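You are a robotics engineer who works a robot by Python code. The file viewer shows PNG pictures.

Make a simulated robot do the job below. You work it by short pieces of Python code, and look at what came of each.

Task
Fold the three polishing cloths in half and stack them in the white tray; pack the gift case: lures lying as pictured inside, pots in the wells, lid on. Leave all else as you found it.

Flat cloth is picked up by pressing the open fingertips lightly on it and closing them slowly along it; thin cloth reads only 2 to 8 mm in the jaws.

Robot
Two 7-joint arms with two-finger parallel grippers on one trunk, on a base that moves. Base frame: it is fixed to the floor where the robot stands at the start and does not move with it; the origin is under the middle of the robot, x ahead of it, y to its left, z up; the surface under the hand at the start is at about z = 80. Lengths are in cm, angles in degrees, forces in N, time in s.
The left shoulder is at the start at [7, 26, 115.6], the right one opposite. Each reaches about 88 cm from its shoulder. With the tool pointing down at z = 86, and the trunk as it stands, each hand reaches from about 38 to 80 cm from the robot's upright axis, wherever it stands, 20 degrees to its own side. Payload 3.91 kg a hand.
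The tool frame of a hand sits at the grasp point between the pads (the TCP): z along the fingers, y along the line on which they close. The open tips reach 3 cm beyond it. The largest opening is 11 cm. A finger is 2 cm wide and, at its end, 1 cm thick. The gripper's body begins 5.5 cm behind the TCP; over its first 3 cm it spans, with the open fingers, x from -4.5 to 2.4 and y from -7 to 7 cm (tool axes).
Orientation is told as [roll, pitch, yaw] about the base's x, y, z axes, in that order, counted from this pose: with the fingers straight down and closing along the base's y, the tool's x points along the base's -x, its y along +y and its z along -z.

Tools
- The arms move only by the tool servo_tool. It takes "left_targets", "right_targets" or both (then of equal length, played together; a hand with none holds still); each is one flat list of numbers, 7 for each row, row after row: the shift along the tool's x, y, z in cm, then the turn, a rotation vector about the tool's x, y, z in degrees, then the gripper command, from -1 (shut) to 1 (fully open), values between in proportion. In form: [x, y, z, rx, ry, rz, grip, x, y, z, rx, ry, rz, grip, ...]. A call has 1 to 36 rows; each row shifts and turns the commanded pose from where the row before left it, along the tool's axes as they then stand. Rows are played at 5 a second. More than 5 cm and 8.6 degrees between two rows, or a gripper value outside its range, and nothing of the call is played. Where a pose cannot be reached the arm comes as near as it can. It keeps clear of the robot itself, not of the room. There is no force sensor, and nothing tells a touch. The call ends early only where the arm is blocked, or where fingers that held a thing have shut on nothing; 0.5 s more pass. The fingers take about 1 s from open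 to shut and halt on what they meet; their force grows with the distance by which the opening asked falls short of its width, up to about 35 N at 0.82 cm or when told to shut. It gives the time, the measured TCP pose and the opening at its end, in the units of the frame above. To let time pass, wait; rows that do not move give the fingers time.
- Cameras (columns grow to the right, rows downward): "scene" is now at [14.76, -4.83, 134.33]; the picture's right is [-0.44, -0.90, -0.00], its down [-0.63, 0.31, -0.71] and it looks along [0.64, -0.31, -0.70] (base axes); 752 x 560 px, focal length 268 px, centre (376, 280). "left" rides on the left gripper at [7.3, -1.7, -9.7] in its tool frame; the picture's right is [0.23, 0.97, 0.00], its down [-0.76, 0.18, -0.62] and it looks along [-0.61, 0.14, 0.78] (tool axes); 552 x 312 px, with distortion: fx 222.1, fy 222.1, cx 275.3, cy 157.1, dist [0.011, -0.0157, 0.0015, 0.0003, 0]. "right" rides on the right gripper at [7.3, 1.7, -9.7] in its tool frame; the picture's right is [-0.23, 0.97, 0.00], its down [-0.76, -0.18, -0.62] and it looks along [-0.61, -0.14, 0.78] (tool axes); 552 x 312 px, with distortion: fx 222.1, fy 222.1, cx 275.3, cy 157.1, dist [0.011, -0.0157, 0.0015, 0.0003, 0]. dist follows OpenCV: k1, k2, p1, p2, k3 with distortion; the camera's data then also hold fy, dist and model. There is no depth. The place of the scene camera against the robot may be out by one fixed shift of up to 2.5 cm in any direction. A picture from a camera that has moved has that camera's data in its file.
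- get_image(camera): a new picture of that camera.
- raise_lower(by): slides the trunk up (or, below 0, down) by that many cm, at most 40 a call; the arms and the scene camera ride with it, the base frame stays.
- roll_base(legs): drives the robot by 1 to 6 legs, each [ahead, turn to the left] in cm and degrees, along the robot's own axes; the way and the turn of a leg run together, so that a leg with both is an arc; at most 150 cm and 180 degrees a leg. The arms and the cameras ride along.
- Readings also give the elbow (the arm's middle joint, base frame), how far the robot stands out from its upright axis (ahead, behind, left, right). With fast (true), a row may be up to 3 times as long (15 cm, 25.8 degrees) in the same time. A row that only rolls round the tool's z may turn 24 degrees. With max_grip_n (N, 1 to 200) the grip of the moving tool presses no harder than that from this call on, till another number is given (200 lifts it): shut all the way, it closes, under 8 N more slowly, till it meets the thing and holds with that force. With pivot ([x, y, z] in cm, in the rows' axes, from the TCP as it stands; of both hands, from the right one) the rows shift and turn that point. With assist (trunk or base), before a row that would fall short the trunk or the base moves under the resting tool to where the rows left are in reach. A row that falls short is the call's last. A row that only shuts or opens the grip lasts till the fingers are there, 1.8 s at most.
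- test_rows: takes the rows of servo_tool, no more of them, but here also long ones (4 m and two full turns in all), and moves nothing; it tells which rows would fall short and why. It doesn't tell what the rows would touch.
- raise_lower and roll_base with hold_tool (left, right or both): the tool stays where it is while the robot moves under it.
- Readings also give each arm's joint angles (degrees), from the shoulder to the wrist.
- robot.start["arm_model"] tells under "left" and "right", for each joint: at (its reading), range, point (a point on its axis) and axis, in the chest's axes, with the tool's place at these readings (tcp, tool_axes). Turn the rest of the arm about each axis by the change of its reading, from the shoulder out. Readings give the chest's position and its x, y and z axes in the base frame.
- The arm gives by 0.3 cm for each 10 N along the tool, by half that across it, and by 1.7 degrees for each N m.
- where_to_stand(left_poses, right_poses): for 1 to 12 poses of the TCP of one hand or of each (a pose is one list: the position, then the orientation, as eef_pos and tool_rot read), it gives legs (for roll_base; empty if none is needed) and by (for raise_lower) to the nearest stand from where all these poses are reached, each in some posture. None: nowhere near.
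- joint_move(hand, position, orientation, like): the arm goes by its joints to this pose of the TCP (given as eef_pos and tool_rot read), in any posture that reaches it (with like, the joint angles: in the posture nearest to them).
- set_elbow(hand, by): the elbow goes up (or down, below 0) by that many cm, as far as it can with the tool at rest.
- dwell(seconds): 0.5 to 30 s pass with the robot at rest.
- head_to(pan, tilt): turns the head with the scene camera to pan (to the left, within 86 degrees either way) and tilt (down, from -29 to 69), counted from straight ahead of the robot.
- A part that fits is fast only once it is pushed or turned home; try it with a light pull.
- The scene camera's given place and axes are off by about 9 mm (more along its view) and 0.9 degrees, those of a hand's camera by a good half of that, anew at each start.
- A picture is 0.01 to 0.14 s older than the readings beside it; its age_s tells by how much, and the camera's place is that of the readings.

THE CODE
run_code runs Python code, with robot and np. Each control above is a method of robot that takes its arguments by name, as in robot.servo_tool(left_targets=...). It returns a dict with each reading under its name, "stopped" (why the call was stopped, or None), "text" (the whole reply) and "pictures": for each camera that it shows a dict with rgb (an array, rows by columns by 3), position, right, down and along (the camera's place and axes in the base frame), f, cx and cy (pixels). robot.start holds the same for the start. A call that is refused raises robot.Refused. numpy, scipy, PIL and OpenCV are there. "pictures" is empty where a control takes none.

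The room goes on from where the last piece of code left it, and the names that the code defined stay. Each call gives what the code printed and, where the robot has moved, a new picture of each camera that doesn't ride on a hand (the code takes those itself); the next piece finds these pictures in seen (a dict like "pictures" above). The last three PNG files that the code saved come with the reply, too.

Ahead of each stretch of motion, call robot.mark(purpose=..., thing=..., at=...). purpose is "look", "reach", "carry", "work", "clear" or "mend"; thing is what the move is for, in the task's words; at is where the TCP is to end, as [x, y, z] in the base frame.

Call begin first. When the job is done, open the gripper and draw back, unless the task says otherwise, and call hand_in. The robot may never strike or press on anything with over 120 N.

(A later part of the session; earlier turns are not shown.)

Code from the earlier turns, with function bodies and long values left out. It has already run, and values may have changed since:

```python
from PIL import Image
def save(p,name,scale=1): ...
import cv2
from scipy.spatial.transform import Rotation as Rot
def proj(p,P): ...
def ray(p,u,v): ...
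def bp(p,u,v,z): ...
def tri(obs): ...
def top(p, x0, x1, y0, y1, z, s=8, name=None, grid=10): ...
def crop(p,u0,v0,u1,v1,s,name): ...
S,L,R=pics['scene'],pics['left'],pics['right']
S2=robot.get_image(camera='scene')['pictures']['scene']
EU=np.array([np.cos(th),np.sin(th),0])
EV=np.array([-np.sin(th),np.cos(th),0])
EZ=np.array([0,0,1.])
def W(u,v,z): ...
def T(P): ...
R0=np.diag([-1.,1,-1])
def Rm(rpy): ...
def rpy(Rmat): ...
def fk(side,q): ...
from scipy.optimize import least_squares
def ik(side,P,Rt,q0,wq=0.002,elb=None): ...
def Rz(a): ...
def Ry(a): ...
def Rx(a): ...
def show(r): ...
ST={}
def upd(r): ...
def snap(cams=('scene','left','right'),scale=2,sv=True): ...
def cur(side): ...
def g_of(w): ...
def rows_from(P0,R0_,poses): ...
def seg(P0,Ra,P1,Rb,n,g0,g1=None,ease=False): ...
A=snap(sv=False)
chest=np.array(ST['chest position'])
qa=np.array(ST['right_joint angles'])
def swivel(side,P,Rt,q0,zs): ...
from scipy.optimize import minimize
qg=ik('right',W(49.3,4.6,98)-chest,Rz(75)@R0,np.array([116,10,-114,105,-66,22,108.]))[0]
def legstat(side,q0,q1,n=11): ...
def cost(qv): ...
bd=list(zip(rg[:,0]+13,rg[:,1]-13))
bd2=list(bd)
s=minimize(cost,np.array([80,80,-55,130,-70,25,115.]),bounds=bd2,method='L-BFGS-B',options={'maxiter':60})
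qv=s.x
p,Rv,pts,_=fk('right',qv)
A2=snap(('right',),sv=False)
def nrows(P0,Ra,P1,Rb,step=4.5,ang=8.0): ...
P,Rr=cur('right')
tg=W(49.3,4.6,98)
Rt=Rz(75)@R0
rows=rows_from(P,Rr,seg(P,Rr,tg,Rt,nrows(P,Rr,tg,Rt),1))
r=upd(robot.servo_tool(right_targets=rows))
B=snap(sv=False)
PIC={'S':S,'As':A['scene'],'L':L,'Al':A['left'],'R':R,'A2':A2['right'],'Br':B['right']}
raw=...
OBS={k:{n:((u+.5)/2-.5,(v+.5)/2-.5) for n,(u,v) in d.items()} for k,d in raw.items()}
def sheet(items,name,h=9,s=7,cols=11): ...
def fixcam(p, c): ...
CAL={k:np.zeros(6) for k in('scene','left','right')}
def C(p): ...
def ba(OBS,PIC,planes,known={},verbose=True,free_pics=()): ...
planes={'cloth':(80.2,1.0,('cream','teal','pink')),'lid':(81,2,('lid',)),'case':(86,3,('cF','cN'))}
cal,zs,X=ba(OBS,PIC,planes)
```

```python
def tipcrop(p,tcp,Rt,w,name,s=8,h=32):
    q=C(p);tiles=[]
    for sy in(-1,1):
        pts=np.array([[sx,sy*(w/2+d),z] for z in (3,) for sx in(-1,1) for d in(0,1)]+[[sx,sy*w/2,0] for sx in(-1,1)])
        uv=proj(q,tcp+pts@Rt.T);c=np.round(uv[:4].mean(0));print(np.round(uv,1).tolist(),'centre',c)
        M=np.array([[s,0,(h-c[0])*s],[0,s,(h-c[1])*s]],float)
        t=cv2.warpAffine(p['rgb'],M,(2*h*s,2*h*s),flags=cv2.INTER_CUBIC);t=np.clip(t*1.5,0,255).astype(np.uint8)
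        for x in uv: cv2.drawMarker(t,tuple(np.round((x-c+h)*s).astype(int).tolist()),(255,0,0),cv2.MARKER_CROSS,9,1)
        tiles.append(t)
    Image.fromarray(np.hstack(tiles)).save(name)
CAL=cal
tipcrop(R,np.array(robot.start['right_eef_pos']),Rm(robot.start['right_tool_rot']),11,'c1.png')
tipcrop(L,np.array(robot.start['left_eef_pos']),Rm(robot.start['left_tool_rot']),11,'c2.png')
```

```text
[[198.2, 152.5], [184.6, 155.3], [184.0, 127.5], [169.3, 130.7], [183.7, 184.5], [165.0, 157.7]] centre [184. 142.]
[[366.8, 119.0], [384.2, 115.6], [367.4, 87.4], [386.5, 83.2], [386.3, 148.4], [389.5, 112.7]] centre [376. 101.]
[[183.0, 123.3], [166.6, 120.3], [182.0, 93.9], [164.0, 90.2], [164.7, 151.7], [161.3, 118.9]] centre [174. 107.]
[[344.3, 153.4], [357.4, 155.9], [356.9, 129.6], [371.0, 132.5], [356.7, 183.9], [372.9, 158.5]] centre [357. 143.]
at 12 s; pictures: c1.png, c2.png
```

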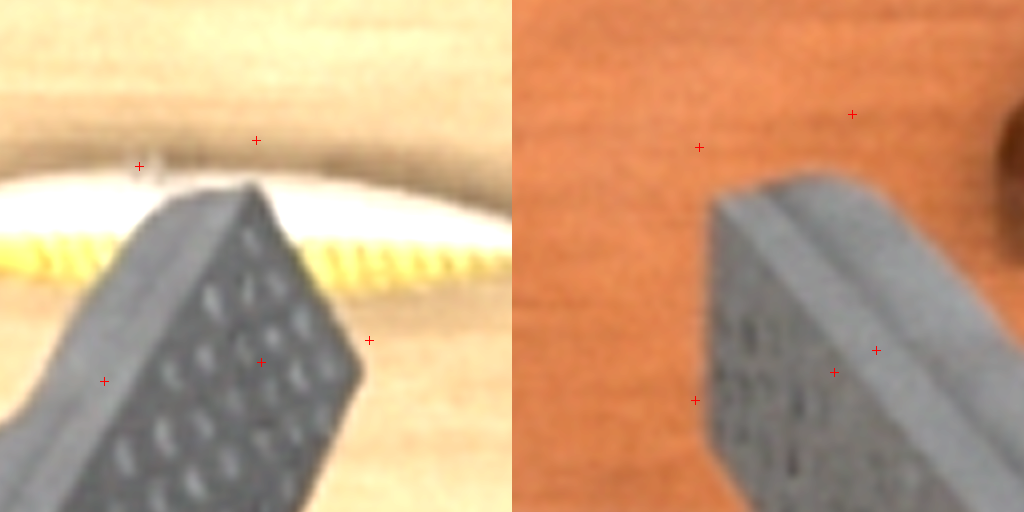

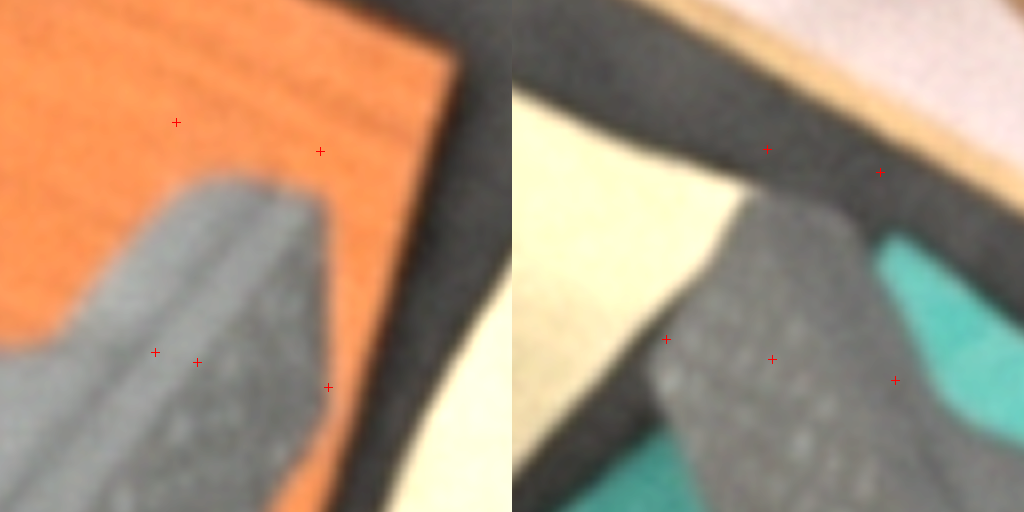

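```python
TIPS={'right':(R,np.array(robot.start['right_eef_pos']),Rm(robot.start['right_tool_rot']),[(1,-1,183.6,133.0),(-1,-1,197.5,156.9),(1,1,369.0,94.4),(-1,1,368.3,124.9)]),
      'left':(L,np.array(robot.start['left_eef_pos']),Rm(robot.start['left_tool_rot']),[(1,-1,182.6,99.5),(-1,-1,183.3,127.5),(1,1,355.0,134.4),(-1,1,342.0,156.6)])}
OBS['L']['creamFL']=(OBS['L']['creamFL'][0]-2,OBS['L']['creamFL'][1]+.4)
def ba(OBS,PIC,planes,verbose=True,shiftpics={}):
    names=sorted({n for d in OBS.values() for n in d})
    X0=[]
    for n in names:
        ob=[(C(PIC[k]),*OBS[k][n]) for k in OBS if n in OBS[k]]
        X0.append(tri(ob)[0] if len(ob)>2 else bp(*ob[0],81))
    cams=['scene','left','right'];pl=sorted(planes);grp=sorted(set(shiftpics.values()));o=21+len(pl);o2=o+3*len(grp)
    x0=np.concatenate([np.concatenate([CAL[c] for c in cams]),[1,5.5,2.8],[planes[k][0] for k in pl],np.zeros(3*len(grp)),np.ravel(X0)])
    def unpack(x):
        cal={c:x[6*i:6*i+6] for i,c in enumerate(cams)};zs=dict(zip(pl,x[21:o]))
        X=dict(zip(names,x[o2:].reshape(-1,3)));return cal,zs,X
    def pts(x,k,X,d):
        Pn=np.array([X[n] for n in d])
        if k in shiftpics:
            i=grp.index(shiftpics[k]);sx,sy,sa=x[o+3*i:o+3*i+3];c0=np.array([60,10,0.])
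            Pn=(Pn-c0)@Rz(sa).T+c0+[sx,sy,0]
        return Pn
    def f(x):
        cal,zs,X=unpack(x);e=[]
        for k,d in OBS.items():
            q=fixcam(PIC[k],cal[PIC[k]['cam']])
            e.append(np.nan_to_num((proj(q,pts(x,k,X,d))-np.array(list(d.values()))).ravel()/0.7,nan=50))
        for c,(p,tcp,Rt,ob) in TIPS.items():
            ob=np.array(ob);Pt=np.stack([ob[:,0]*x[18],ob[:,1]*x[19],np.full(4,x[20])],1)
            e.append((proj(fixcam(p,cal[c]),tcp+Pt@Rt.T)-ob[:,2:]).ravel()/0.7)
        e.append((x[18:21]-[1,5.5,2.9])/[.1,.05,.3]);e.append(x[o:o2]/1.0)
        for c in cams:
            sr,st=((0.6,0.9) if c=='scene' else (0.35,0.4))
            e.append(cal[c][:3]/np.radians(sr));e.append(cal[c][3:]/st)
        for k in pl:
            z0,sz,pref=planes[k];e.append([(zs[k]-z0)/sz])
            e.append([(X[n][2]-zs[k])/0.08 for n in names if n.startswith(pref)])
        return np.concatenate(e)
    s=least_squares(f,x0,loss='soft_l1',f_scale=1.5)
    cal,zs,X=unpack(s.x)
    if verbose:
        for c in cams: print(c,np.round(np.degrees(cal[c][:3]),2),np.round(cal[c][3:],2))
        cov=np.linalg.pinv(s.jac.T@s.jac);print('tip',np.round(s.x[18:21],2),'shifts',np.round(s.x[o:o2],2))
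        print({k:(float(round(zs[k],2)),float(round(np.sqrt(cov[21+i,21+i]),2))) for i,k in enumerate(pl)})
        for k,d in OBS.items():
            q=fixcam(PIC[k],cal[PIC[k]['cam']]);e=proj(q,pts(s.x,k,X,d))-np.array(list(d.values()))
            print(k,'rms',np.round(np.sqrt((e**2).mean()),2),[(n,np.round(x,1).tolist()) for n,x in zip(d,e) if np.abs(x).max()>1.5])
    return cal,zs,X
CAL,zs,X=ba(OBS,PIC,planes)
for n in X: print(n,np.round(T(X[n]),2))
def ttop(p,u0,u1,v0,v1,z,s=20,name=None,grid=5,marks=(),gain=1.0):
    p=C(p);H=int((u1-u0)*s);Wd=int((v1-v0)*s)
    U,V=np.meshgrid(u1-(np.arange(H)+.5)/s,v1-(np.arange(Wd)+.5)/s,indexing='ij')
    uv=proj(p,U[...,None]*EU+V[...,None]*EV+z*EZ); uv=np.nan_to_num(uv,nan=-100).astype(np.float32)
    im=cv2.remap(p['rgb'],uv[...,0],uv[...,1],cv2.INTER_CUBIC)
    if gain!=1: im=np.clip(im*gain,0,255).astype(np.uint8)
    if grid:
        ov=im.copy()
        for x in np.arange(np.ceil(u0/grid)*grid,u1,grid): cv2.line(ov,(0,int((u1-x)*s)),(Wd,int((u1-x)*s)),(0,255,255),1)
        for y in np.arange(np.ceil(v0/grid)*grid,v1,grid): cv2.line(ov,(int((v1-y)*s),0),(int((v1-y)*s),H),(0,255,255),1)
        im=cv2.addWeighted(ov,.3,im,.7,0)
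        for x in np.arange(np.ceil(u0/grid)*grid,u1,grid): cv2.putText(im,'%g'%x,(2,int((u1-x)*s)-2),0,.4,(255,255,0),1)
        for y in np.arange(np.ceil(v0/grid)*grid,v1,grid): cv2.putText(im,'%g'%y,(int((v1-y)*s)+2,12),0,.4,(255,255,0),1)
    for m in marks: cv2.drawMarker(im,(int((v1-m[1])*s),int((u1-m[0])*s)),(255,0,255),cv2.MARKER_CROSS,11,1)
    if name: Image.fromarray(im).save(name)
    return im
zc=zs['cloth']
Image.fromarray(np.hstack([ttop(p,32,66,-2,29,zc,15) for p in (A['scene'],A['left'],B['right'])])).save('c1.png')
```

```text
scene [-0.34  0.28  0.1 ] [0.46 0.14 0.18]
left [ 0.15 -0.06  0.33] [ 0.29 -0.1   0.1 ]
right [-0.07 -0.24  0.02] [ 0.08 -0.2   1.09]
tip [0.95 5.39 2.58] shifts []
{'case': (85.21, 0.19), 'cloth': (80.54, 0.14), 'lid': (81.17, 0.16)}
S rms 0.52 []
As rms 0.53 []
L rms 0.6 []
Al rms 0.4 []
R rms 0.85 [('lidNR', [2.1, 0.8])]
A2 rms 0.44 []
Br rms 0.46 []
cFL [77.68  1.71 85.2 ]
cFR [ 78.29 -23.83  85.22]
creamFL [61.28 25.1  80.58]
creamFR [60.62  0.43 80.44]
creamNL [36.4  26.13 80.52]
creamNR [35.71  1.52 80.51]
lidFL [55.76 -1.   81.21]
lidFR [ 56.41 -26.92  81.21]
lidNL [39.9  -1.35 81.15]
lidNR [ 40.53 -27.1   81.1 ]
pinkFL [62.48 79.78 80.54]
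pinkFR [61.61 55.24 80.54]
pinkNL [36.9  80.44 80.55]
pinkNR [36.56 55.79 80.56]
redFL [ 51.27 -36.12  79.71]
tealFL [62.26 52.3  80.54]
tealFR [60.79 27.48 80.54]
tealNL [37.21 53.88 80.57]
tealNR [35.93 29.08 80.61]
at 12 s; pictures: c1.png
```

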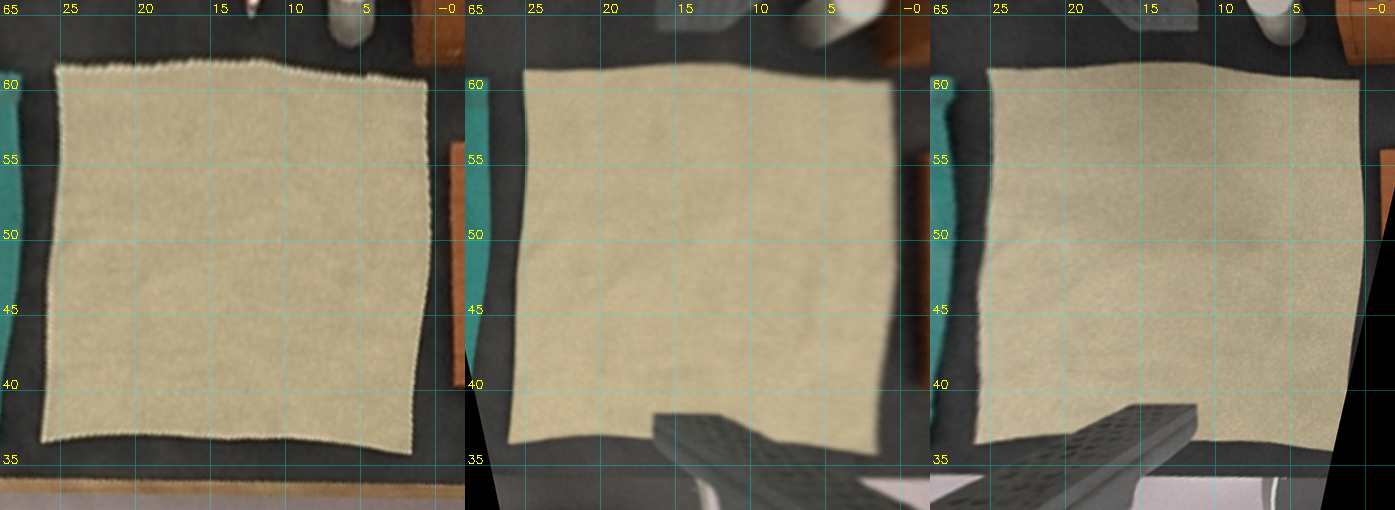

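```python
CMD={}
def start_pose(side):
    return cur(side)
def path(side,wps,g0=None):
    # wps: list of (P,R,g,n)
    P,Rr=start_pose(side);g=GR[side] if g0 is None else g0;poses=[];P0,Ra=P,Rr
    for Pn,Rn,gn,n in wps:
        Rn=Rr if Rn is None else Rn;gn=g if gn is None else gn;Pn=P if Pn is None else np.asarray(Pn,float)
        n=n or nrows(P,Rr,Pn,Rn)
        poses+=seg(P,Rr,Pn,Rn,n,g,gn);P,Rr,g=Pn,Rn,gn
    return poses
GR={'left':1.0,'right':1.0}
def play(left=None,right=None,test=False,base=None,**kw):
    a={}
    for s,ps in(('left',left),('right',right)):
        if ps is not None:
            P,Rr=(base or {}).get(s) or start_pose(s)
            a[s+'_targets']=rows_from(P,Rr,ps)
    if test:
        t=robot.test_rows(**a);print(t['text']);return t['text']=='every row is in reach'
    r=upd(robot.servo_tool(**a,**kw))
    for s,ps in(('left',left),('right',right)):
        if ps is not None:
            GR[s]=ps[-1][2];CMD[s]=ps[-1][:2]
            P,Rr=cur(s)
            print(s,'at',np.round(T(P),2),'err',np.round(T(P-ps[-1][0]),2),'roterr',np.round(Rot.from_matrix(Rr@ps[-1][1].T).as_rotvec(degrees=True),1),'w',ST[s+'_width'],'q',ST[s+'_joint angles'])
    print('t',ST['t'],'stopped:',r['stopped'])
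    extra=[x for x in r['text'].split('\n') if not x.startswith(('t:','left_','right_','trunk','robot x','stands','chest','head'))]
    if extra: print(extra)
    return r
def mk(purpose,thing,P): robot.mark(purpose=purpose,thing=thing,at=[float(x) for x in np.round(P,1)])
RL=Rz(-107)@R0;RR=Rz(73)@R0
gp=g_of(4.5)
pl=path('left',[(W(49.05,22.5,85),RL,gp,5),(W(49.05,22.5,83.1),RL,gp,3)])
pr=path('right',[(W(48.4,3.3,85),RR,gp,5),(W(48.4,3.3,83.1),RR,gp,3)])
mk('reach','cream polishing cloth',pl[-1][0])
if play(pl,pr,test=True): play(pl,pr)
D=snap(sv=False);save(D['left'],'left.png',2);save(D['right'],'right.png',2)
```

```text
every row is in reach
left at [48.99 22.49 83.18] err [-0.06 -0.01  0.08] roterr [ 0.1 -0.   0.3] w 4.54 q [99.6, 7.7, -119.8, 90.8, -61.5, 9.1, 66.1]
right at [48.42  3.33 83.16] err [0.02 0.03 0.06] roterr [ 0.1 -0.2  0.3] w 4.48 q [99.3, 10.5, -117.2, 104.5, -63.1, 2.6, 109.1]
t 13.6 stopped: None
["left joints allow a turn about the tool's z of: [250.0, -110.0]", "right joints allow a turn about the tool's z of: [60.0, -290.0]"]
at 14 s; pictures: scene, left.png, right.png
```

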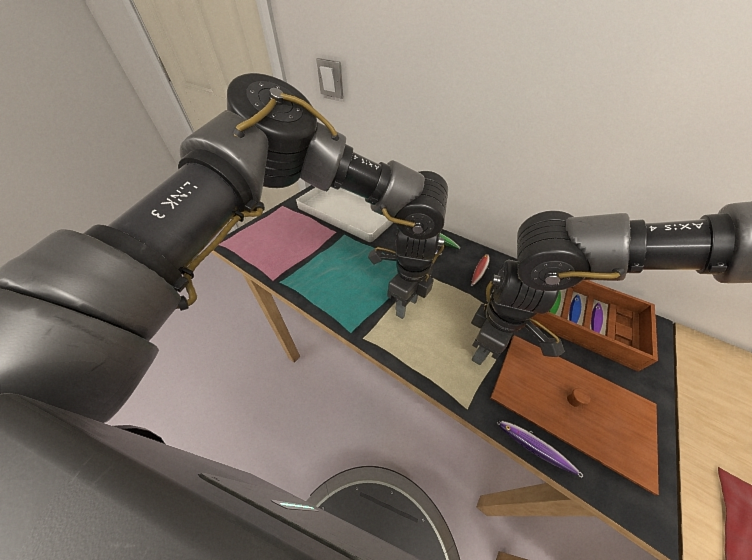

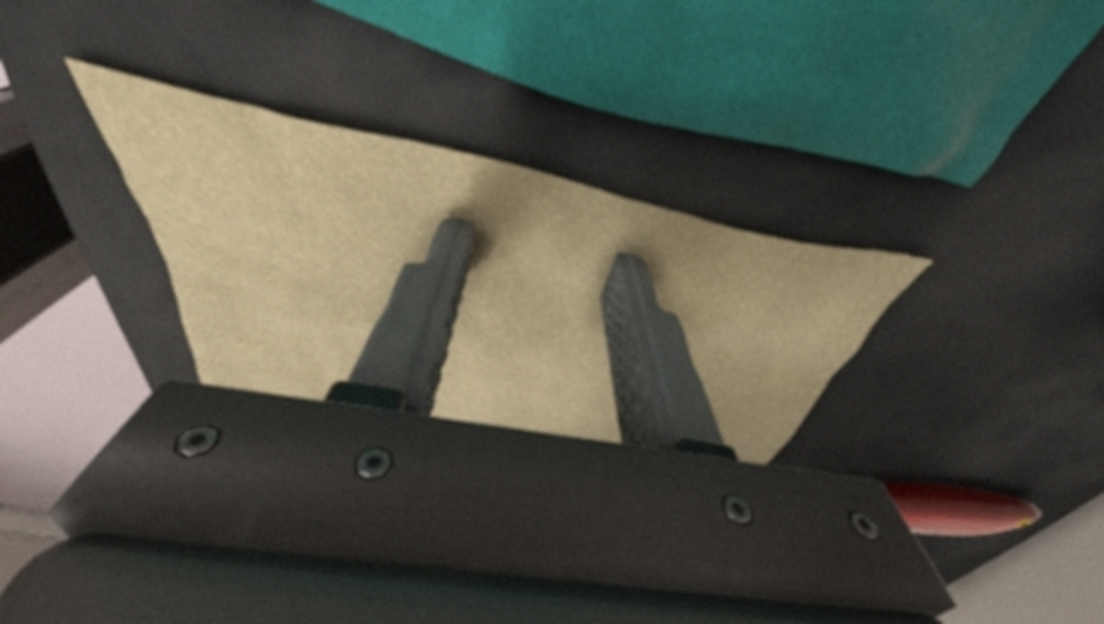

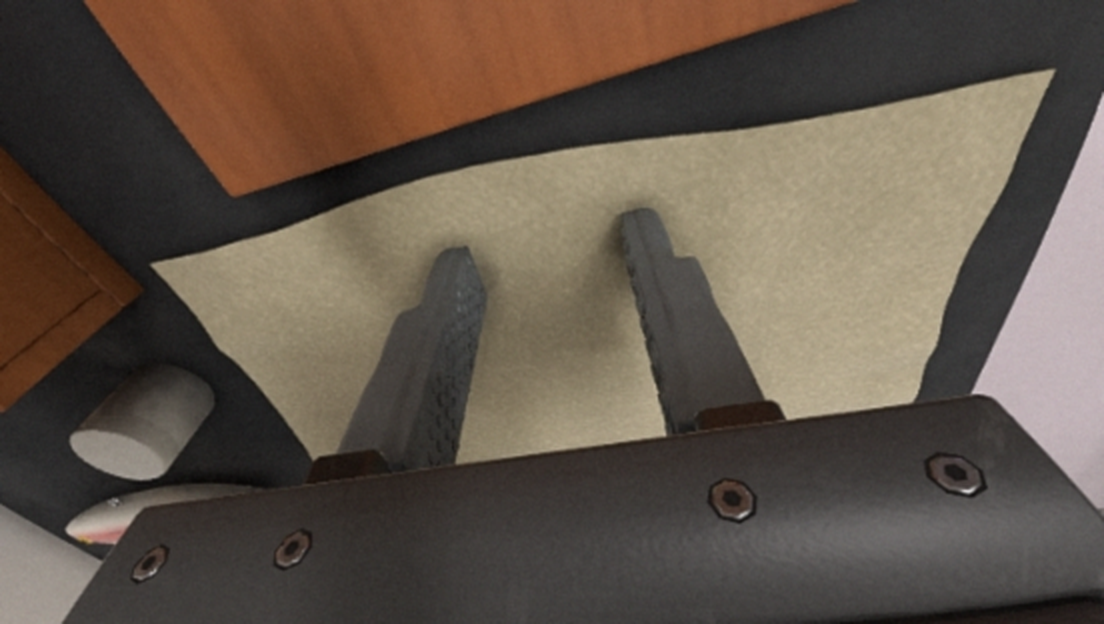

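```python
def addobs(k,p,d,sc=2):
    PIC[k]=p;OBS[k]={n:((u+.5)/sc-.5,(v+.5)/sc-.5) for n,(u,v) in d.items()}
addobs('Dl',D['left'],dict(creamNL=(65,58),creamFL=(933,262),tealFR=(971,185)))
addobs('Dr',D['right'],dict(creamFR=(151,263),creamNR=(1056,69),lidFL=(234,197)))
CAL,zs,X=ba(OBS,PIC,planes)
for n in X:
    if n.startswith(('cream','lid')): print(n,np.round(T(X[n]),2))
```

```text
scene [-0.3   0.26  0.11] [0.5  0.21 0.13]
left [ 0.15 -0.09  0.31] [ 0.3  -0.12  0.01]
right [-0.07 -0.26  0.06] [ 0.08 -0.21  1.01]
tip [0.96 5.44 2.62] shifts []
{'case': (85.24, 0.19), 'cloth': (80.47, 0.12), 'lid': (81.2, 0.15)}
S rms 0.55 []
As rms 0.61 [('creamNR', [0.1, 1.5])]
L rms 0.68 []
Al rms 0.42 []
R rms 0.84 [('lidNR', [2.0, 0.7])]
A2 rms 0.36 []
Br rms 0.57 []
Dl rms 0.31 []
Dr rms 0.49 []
creamFL [61.3  25.08 80.57]
creamFR [60.62  0.42 80.3 ]
creamNL [36.36 26.13 80.46]
creamNR [35.67  1.39 80.41]
lidFL [55.73 -0.98 81.23]
lidFR [ 56.36 -26.95  81.24]
lidNL [39.86 -1.37 81.18]
lidNR [ 40.48 -27.11  81.13]
at 14 s; pictures: none, as the robot has not moved
```

```python
mk('reach','cream polishing cloth',W(49.05,22.5,82.65))
pl=path('left',[(W(49.05,22.5,82.65),RL,gp,1)]);pr=path('right',[(W(48.4,3.3,82.65),RR,gp,1)])
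play(pl,pr);
```

```text
left at [49.   22.5  83.16] err [-0.05 -0.    0.51] roterr [ 0.  -0.   0.1] w 4.51 q [99.4, 7.8, -119.8, 90.4, -61.4, 9.2, 65.5]
right at [48.37  3.31 83.11] err [-0.03  0.01  0.46] roterr [ 0.1 -0.2 -0.2] w 4.42 q [99.1, 10.6, -117.2, 104.2, -63.1, 2.4, 109.3]
t 14.2 stopped: None
["left joints allow a turn about the tool's z of: [250.0, -110.0]", "right joints allow a turn about the tool's z of: [60.0, -290.0]"]
at 14 s; pictures: scene
```

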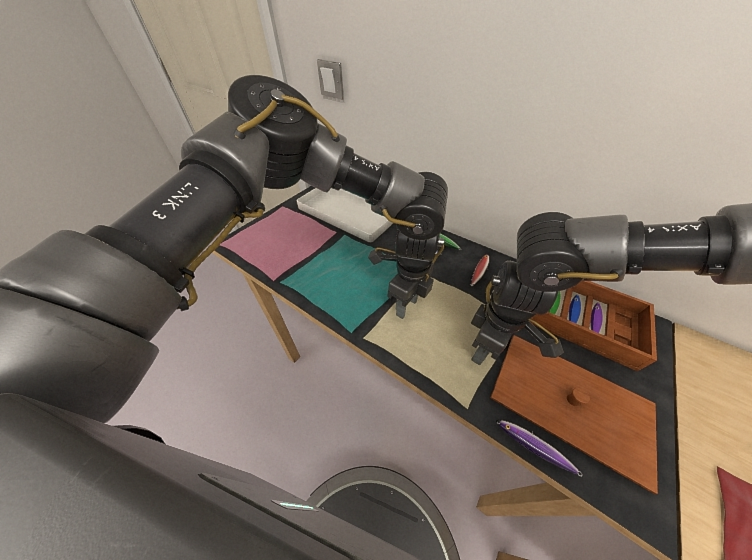

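```python
mk('work','cream polishing cloth',W(49.05,22.5,82.85))
g1=g_of(4.1)
r=upd(robot.servo_tool(left_targets=[0,0,-0.2,0,0,0,g1],right_targets=[0,0,-0.2,0,0,0,g1]));show(r)
GR['left']=GR['right']=g1
```

```text
t: 14.8 | left_eef_pos: [53.11, 9.04, 83.16] | left_tool_rot: [0.1, 0.1, -106.9] | left_width: 4.12 | left_joint angles: [99.5, 7.8, -119.7, 90.7, -61.5, 9.0, 65.8] | left_elbow: [44.6, 28.5, 120.2] | right_eef_pos: [47.58, -9.3, 83.1] | right_tool_rot: [0.0, 0.0, 72.8] | right_width: 4.09 | right_joint angles: [99.1, 10.4, -117.1, 104.0, -63.3, 2.9, 109.2] | right_elbow: [44.5, -30.1, 120.1] | left joints allow a turn about the tool's z of: [250.0, -110.0] | right joints allow a turn about the tool's z of: [60.0, -290.0] | robot x, y, heading: [0.01, -0.42, -0.0] | chest position: [-0.13, 0.0, 115.49] | head pan, tilt: [20.0, 48.0] | stopped: None
at 15 s; pictures: scene
```

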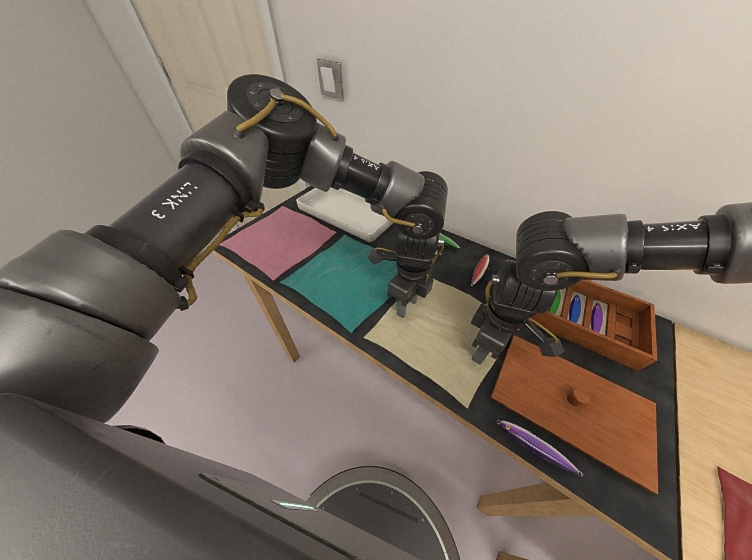

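```python
rows=[]
for g in list(np.linspace(g1,-1,9))[1:]+[-1]: rows+=[0,0,0,0,0,0,float(g)]
r=upd(robot.servo_tool(left_targets=rows,right_targets=rows));show(r)
GR['left']=GR['right']=-1
E=snap(sv=False);save(E['left'],'left.png',2);save(E['right'],'right.png',2);crop(E['scene'],330,240,550,420,5,'c1.png')
```

```text
t: 18.6 | left_eef_pos: [53.21, 8.99, 83.16] | left_tool_rot: [0.0, -0.1, -106.8] | left_width: 0.17 | left_joint angles: [99.3, 7.8, -119.6, 90.2, -61.6, 9.3, 65.5] | left_elbow: [44.6, 28.5, 120.1] | right_eef_pos: [47.47, -9.27, 83.1] | right_tool_rot: [0.0, -0.2, 72.9] | right_width: 0.17 | right_joint angles: [99.0, 10.5, -117.0, 104.3, -63.2, 2.6, 109.3] | right_elbow: [44.5, -30.2, 120.0] | left joints allow a turn about the tool's z of: [250.0, -110.0] | right joints allow a turn about the tool's z of: [60.0, -290.0] | robot x, y, heading: [0.01, -0.42, -0.0] | chest position: [-0.14, 0.0, 115.5] | head pan, tilt: [20.0, 48.0] | stopped: None
at 19 s; pictures: scene, left.png, right.png, c1.png
```

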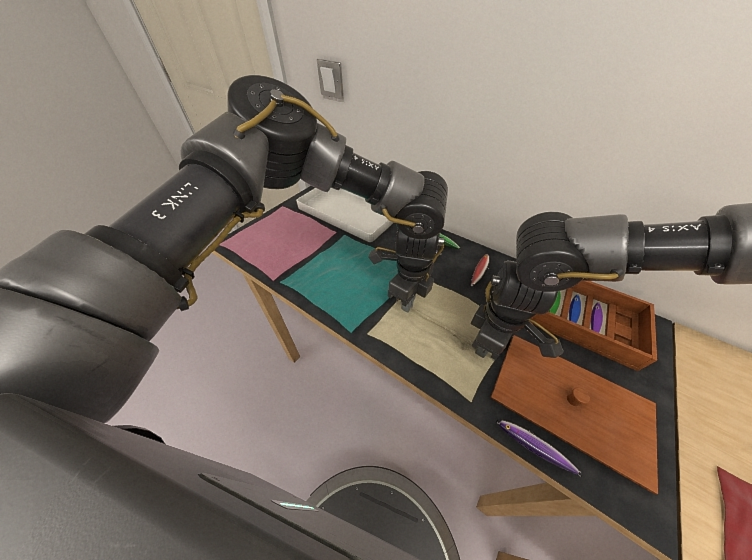

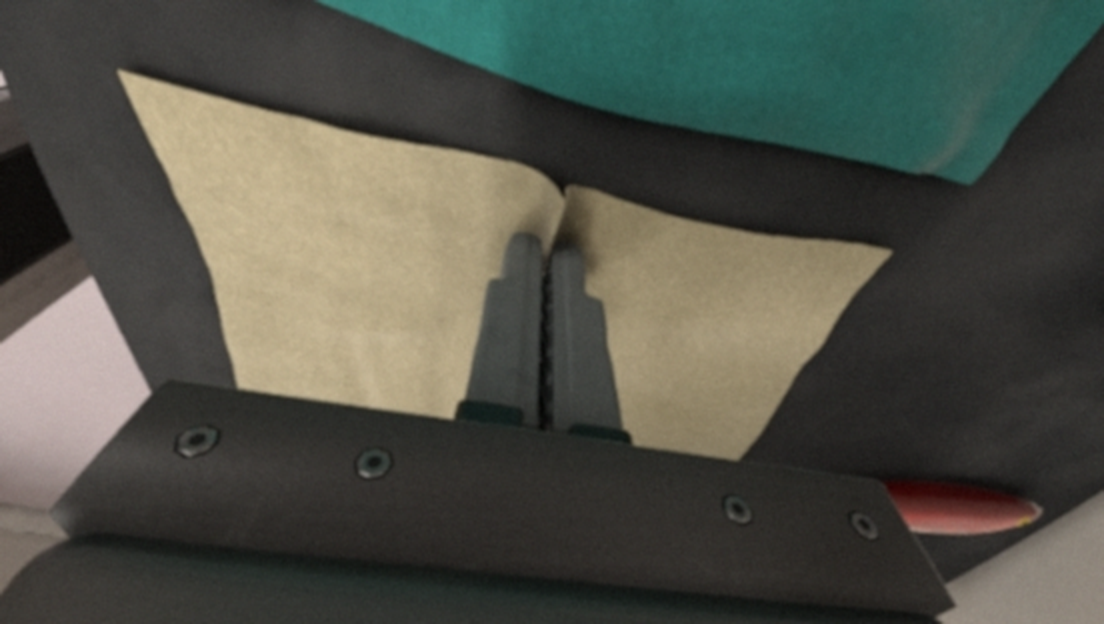

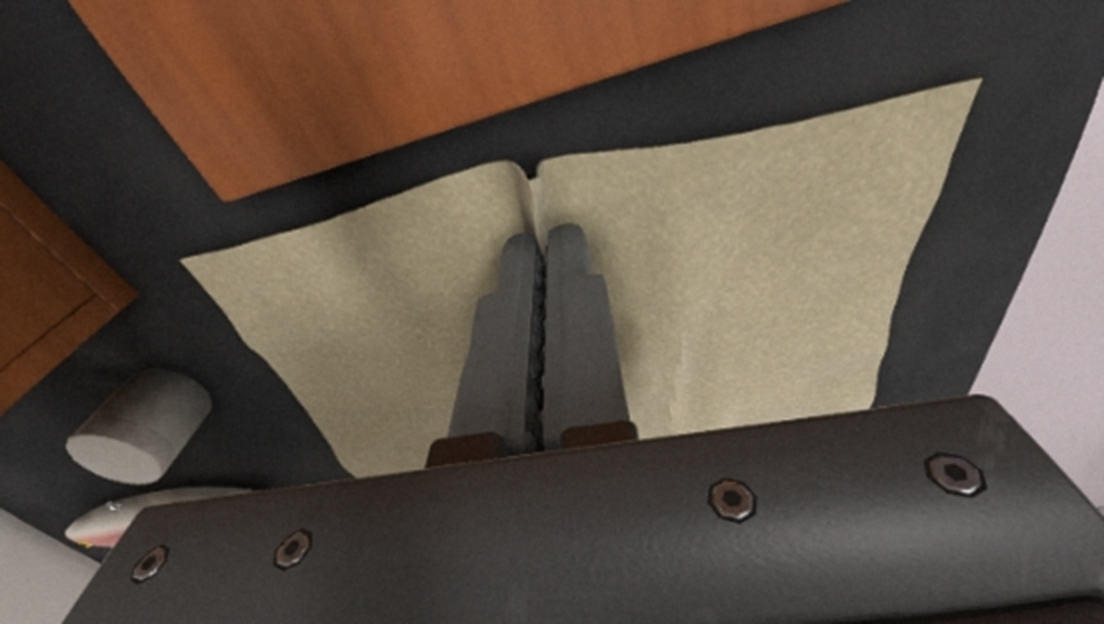

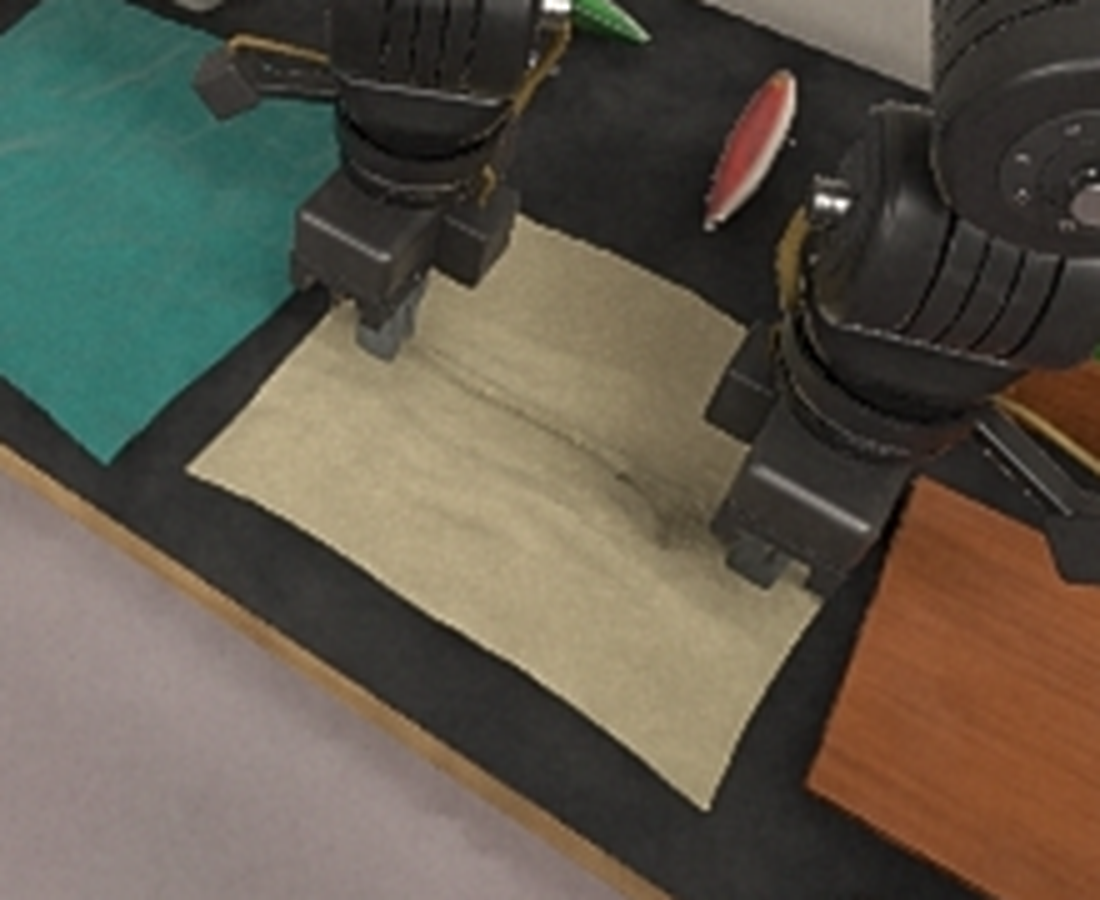

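```python
base={'left':(W(49.05,22.5,82.8),RL),'right':(W(48.4,3.3,82.8),RR)}
def path(side,wps,base=None):
    P,Rr=(base or {}).get(side) or start_pose(side);g=GR[side];poses=[]
    for Pn,Rn,gn,n in wps:
        Rn=Rr if Rn is None else Rn;gn=g if gn is None else gn;Pn=P if Pn is None else np.asarray(Pn,float)
        n=n or nrows(P,Rr,Pn,Rn)
        poses+=seg(P,Rr,Pn,Rn,n,g,gn);P,Rr,g=Pn,Rn,gn
    return poses
pl=path('left',[(W(49.05,22.5,85),RL,-1,2),(W(48.7,22.5,100),Rz(-105)@R0,-1,7)],base)
pr=path('right',[(W(48.4,3.3,85),RR,-1,2),(W(48.7,3.3,100),Rz(75)@R0,-1,7)],base)
mk('work','cream polishing cloth',pl[-1][0])
play(pl,pr,base=base)
E=snap(sv=False);save(E['left'],'left.png',2);save(E['right'],'right.png',2);crop(E['scene'],330,200,550,420,5,'c1.png')
```

```text
left at [48.77 22.51 99.91] err [ 0.07  0.01 -0.09] roterr [ 0.   0.4 -0.4] w 0.17 q [116.5, 10.2, -111.6, 94.4, -71.5, 25.1, 67.8]
right at [48.71  3.3  99.99] err [ 0.01 -0.   -0.01] roterr [ 0.2  0.1 -0.3] w 0.17 q [117.7, 13.5, -108.3, 107.8, -70.6, 22.2, 109.1]
t 21.0 stopped: None
["left joints allow a turn about the tool's z of: [250.0, -100.0]", "right joints allow a turn about the tool's z of: [60.0, -290.0]"]
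at 22 s; pictures: scene, left.png, right.png, c1.png
```

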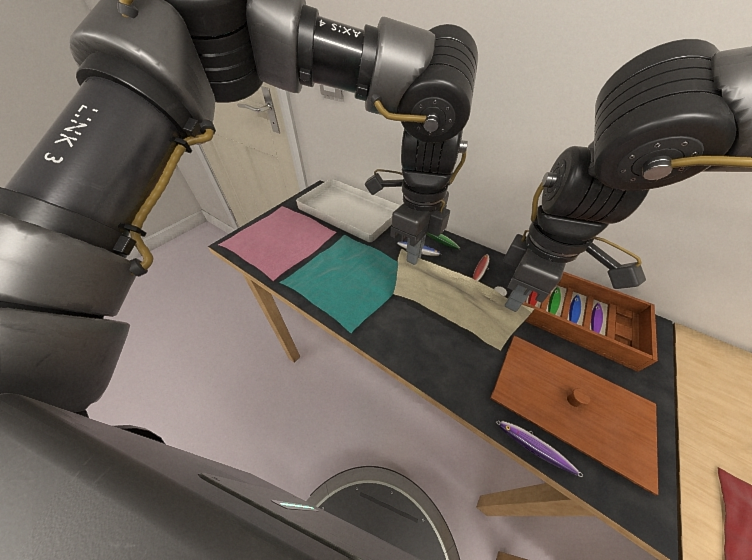

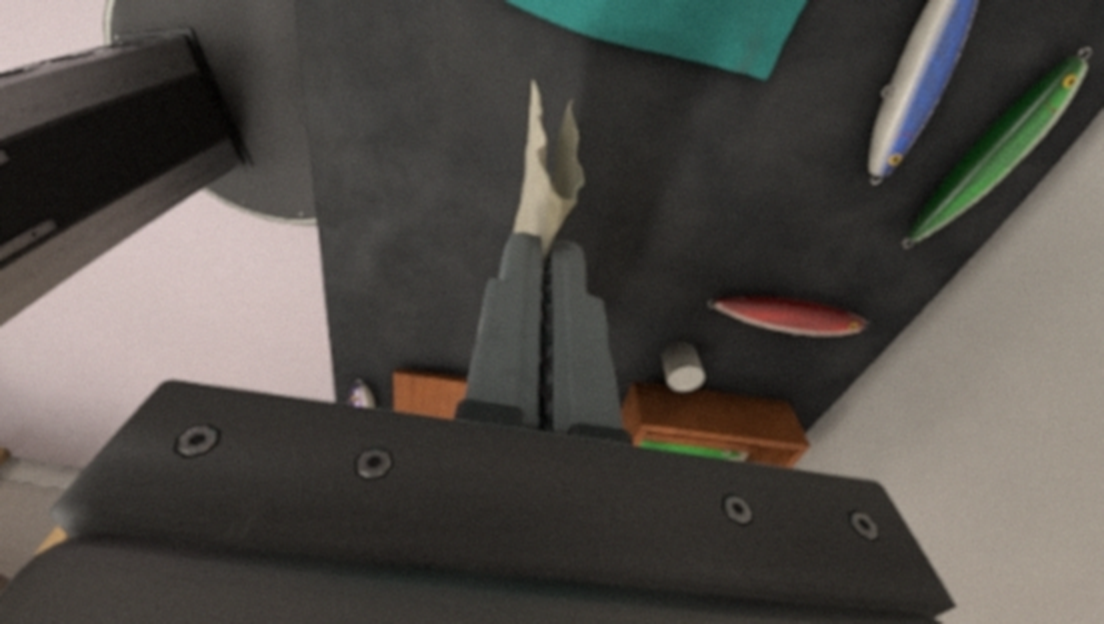

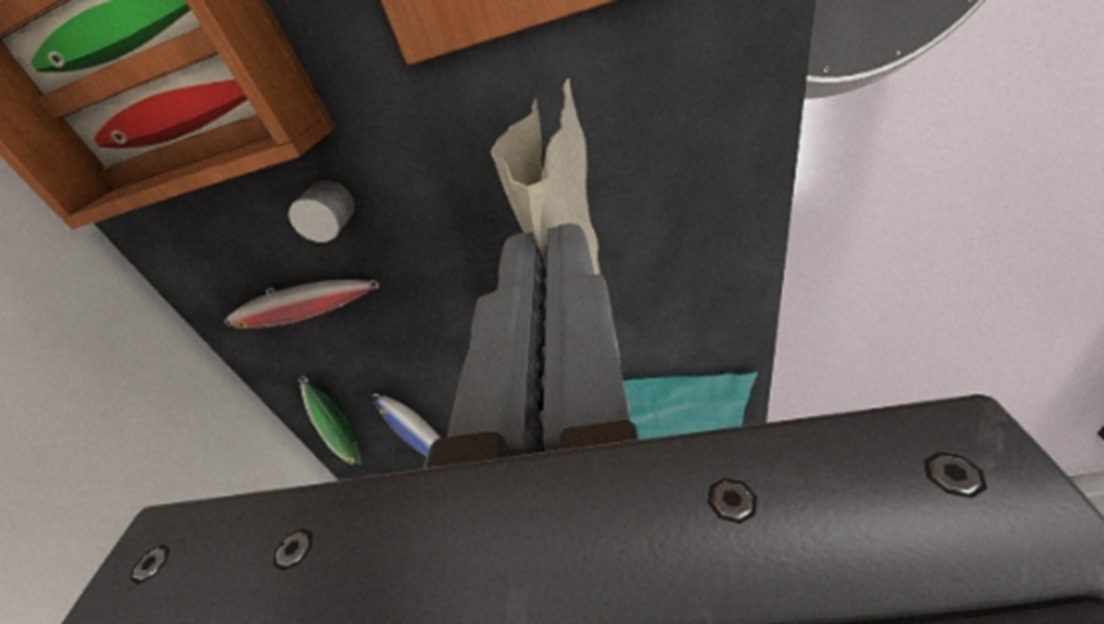

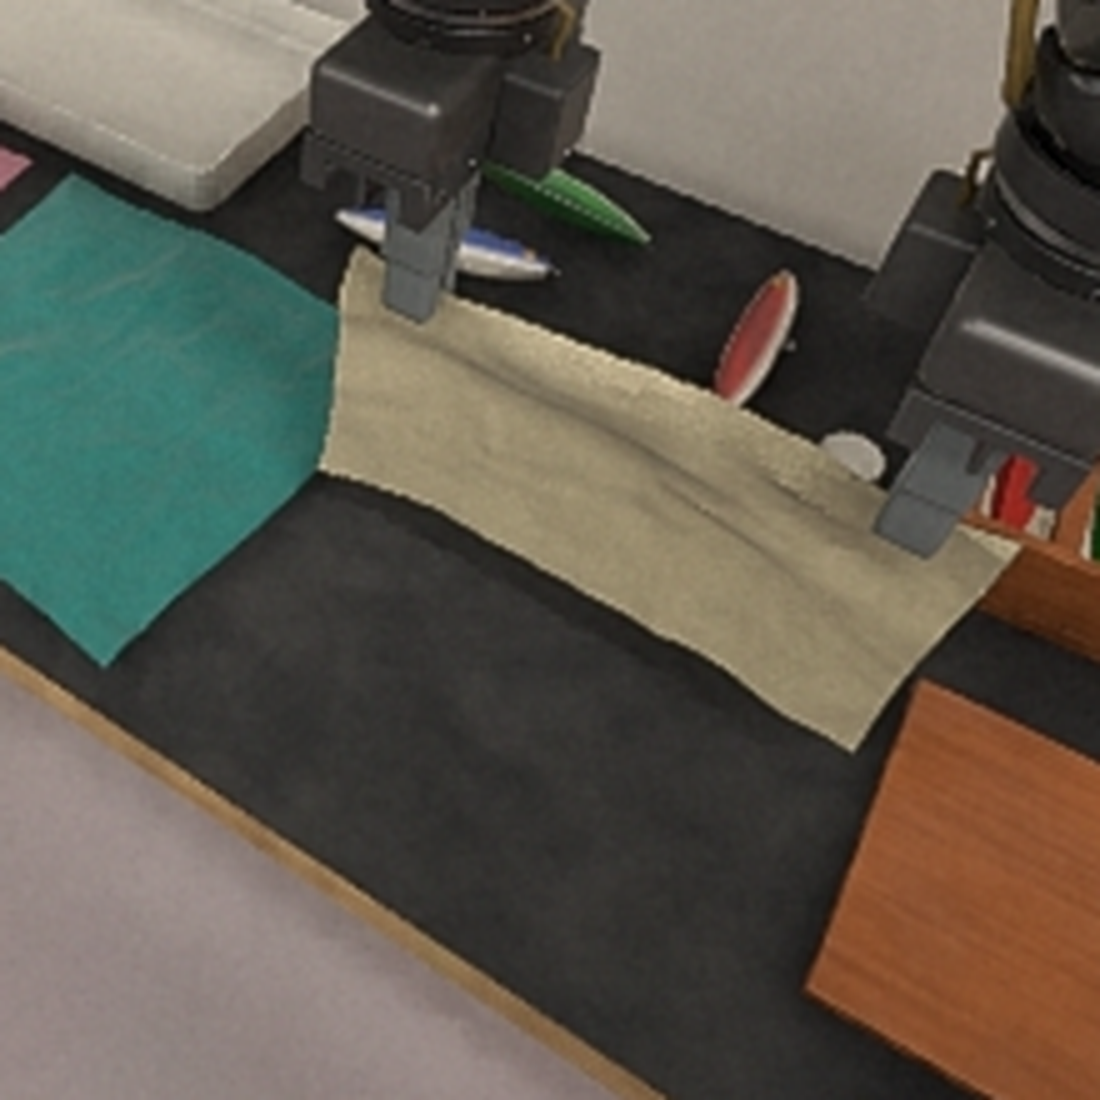

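```python
Es,El,Er=C(E['scene']),C(E['left']),C(E['right'])
for ob in ([(Es,393.6,293.6),(El,266.3,39.3)],[(Es,500.2,350),(Er,283.8,38.8)]):
    x,e=tri(ob);print(np.round(T(x),1),e)
As=C(A['scene'])
for n,uv,z in [('room corner',(205,221),0),('skirt',(137,255),0),('tableFL',(322,181),80.3),('tableFR',(675,322),80.3),('tableNL',(208.5,246),80.3),('leg',(297,361),0)]:
    print(n,np.round(T(bp(As,*uv,z)),1))
Image.fromarray(np.hstack([ttop(S2,58,90,36,84,z,14) for z in (80.3,83.5)])).save('c1.png')
def stance_ik(ur,vr,h,poses,cz=115.5):
    Rb=Rz(h-15);o=W(ur,vr,cz)
    for side,sg in(('left',1),('right',-1)):
        qq=np.array(ST[side+'_joint angles'])
        for n,u,v,z,tl in poses:
            P=Rb.T@(W(u,v+sg*9.6,z)-o);Rt=Rb.T@Rz(-15)@Ry(-tl)@Rz(-90*sg)@R0
            a=ik(side,P,Rt,qq);qq=a[0];print(side,n,np.round(qq),round(a[1],2))
ps=[('tray0',77,60,99,25),('tray1',68,60,84,45),('pink',49.4,68,83,0),('teal',49,41,83,0)]
stance_ik(8,42,12,ps)
```

```text
[47.5 25.4 85.6] [array([-0.5,  0.1]), array([0.5, 1.2])]
[47.3  0.9 85.9] [array([0.1, 0.1]), array([-0.1,  0.3])]
room corner [ 84.3 227.5   0. ]
skirt [ 32.4 230.2   0. ]
tableFL [83.4 80.9 80.3]
tableFR [ 81.6 -31.1  80.3]
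tableNL [35.2 82.4 80.3]
leg [40.9 75.8  0. ]
left tray0 [ 111.    8. -123.   64.  -53.   13.   51.] 0.0
left tray1 [  98.   21. -129.  100.  -31.  -39.   57.] 0.0
left pink [ 109.   30. -136.  112.  -51.    2.   65.] 0.0
left teal [ 103.   -6. -121.  106.  -56.    4.   97.] 0.0
right tray0 [ 114.   -5. -128.   66.  -59.   13.   86.] 0.0
right tray1 [ 102.  -12. -135.   92.  -63.  -30.  120.] 0.0
right pink [  99.  -14. -116.   89.  -62.    9.  115.] 0.0
right teal [ 103.   23. -125.  131.  -59.  -10.  114.] 0.0
at 22 s; pictures: c1.png
```

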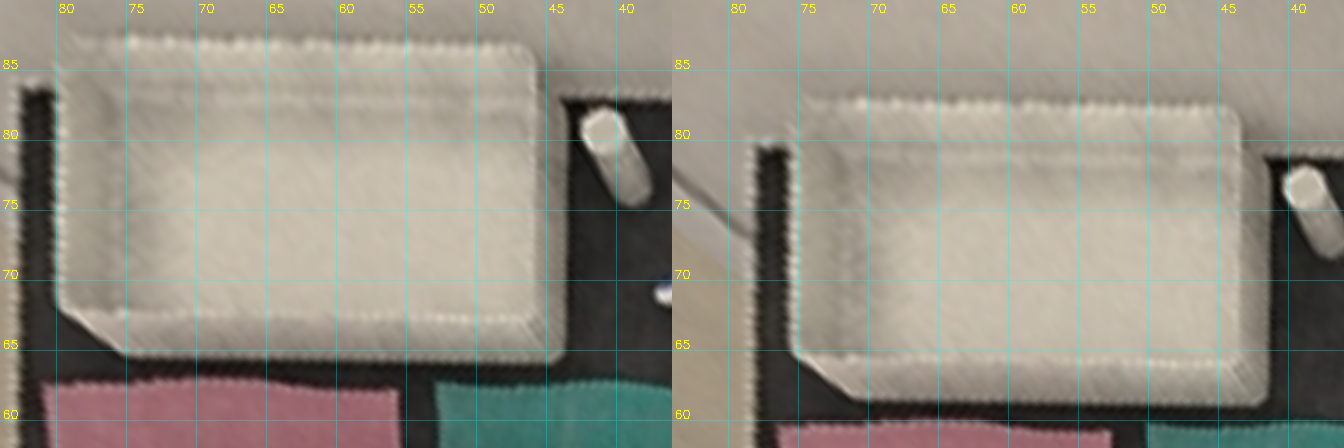

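```python
def simlegs(x,y,h,legs):
    for d,a in legs:
        if abs(a)<1e-6: x+=d*np.cos(np.radians(h));y+=d*np.sin(np.radians(h))
        else:
            rr=d/np.radians(a);x+=rr*(np.sin(np.radians(h+a))-np.sin(np.radians(h)));y-=rr*(np.cos(np.radians(h+a))-np.cos(np.radians(h)));h+=a
    return x,y,h
def plan_s(ur,vr,hr,arc=5):
    x,y,h=ST['robot x, y, heading'];tg=W(ur,vr,0);hf=hr-15
    def f(p):
        xx,yy,_=simlegs(x,y,h,[[arc,p[0]],[p[1],0],[arc,hf-h-p[0]]]);return [xx-tg[0],yy-tg[1]]
    a0=np.degrees(np.arctan2(tg[1]-y,tg[0]-x))-h
    p=least_squares(f,[a0,np.hypot(tg[0]-x,tg[1]-y)-2*arc]).x
    return [[arc,float(p[0])],[float(p[1]),0],[arc,float(hf-h-p[0])]]
legs=plan_s(8,44,12,6);print(legs)
mk('carry','cream polishing cloth',W(56,60,100))
r=upd(robot.roll_base(legs=legs));show(r)
print(np.round(T([*ST['robot x, y, heading'][:2],0]),1),np.round(T(cur('left')[0]),1),np.round(T(cur('right')[0]),1))
F=snap(sv=False);save(F['left'],'left.png',2);save(F['right'],'right.png',2);save(F['scene'],'scene.png',2)
```

```text
[[6, 73.60771570718508], [35.73553432445558, 0], [6, -76.60771570718508]]
t: 30.7 | left_eef_pos: [72.02, 48.69, 99.93] | left_tool_rot: [-0.3, -0.1, -107.3] | left_width: 0.17 | left_joint angles: [116.4, 10.1, -111.5, 94.1, -71.6, 25.1, 67.7] | left_elbow: [61.1, 69.8, 131.3] | right_eef_pos: [66.28, 30.38, 100.03] | right_tool_rot: [0.1, -0.2, 72.6] | right_width: 0.17 | right_joint angles: [117.6, 13.6, -108.1, 107.9, -70.7, 22.1, 109.3] | right_elbow: [58.3, 8.0, 132.1] | robot x, y, heading: [18.94, 41.47, -2.2] | chest position: [18.82, 41.46, 115.56] | head pan, tilt: [20.0, 48.0] | stopped: None
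[ 7.6 45.   0. ] [57.  65.7 99.9] [ 56.2  46.5 100. ]
at 31 s; pictures: scene, left.png, right.png, scene.png
```

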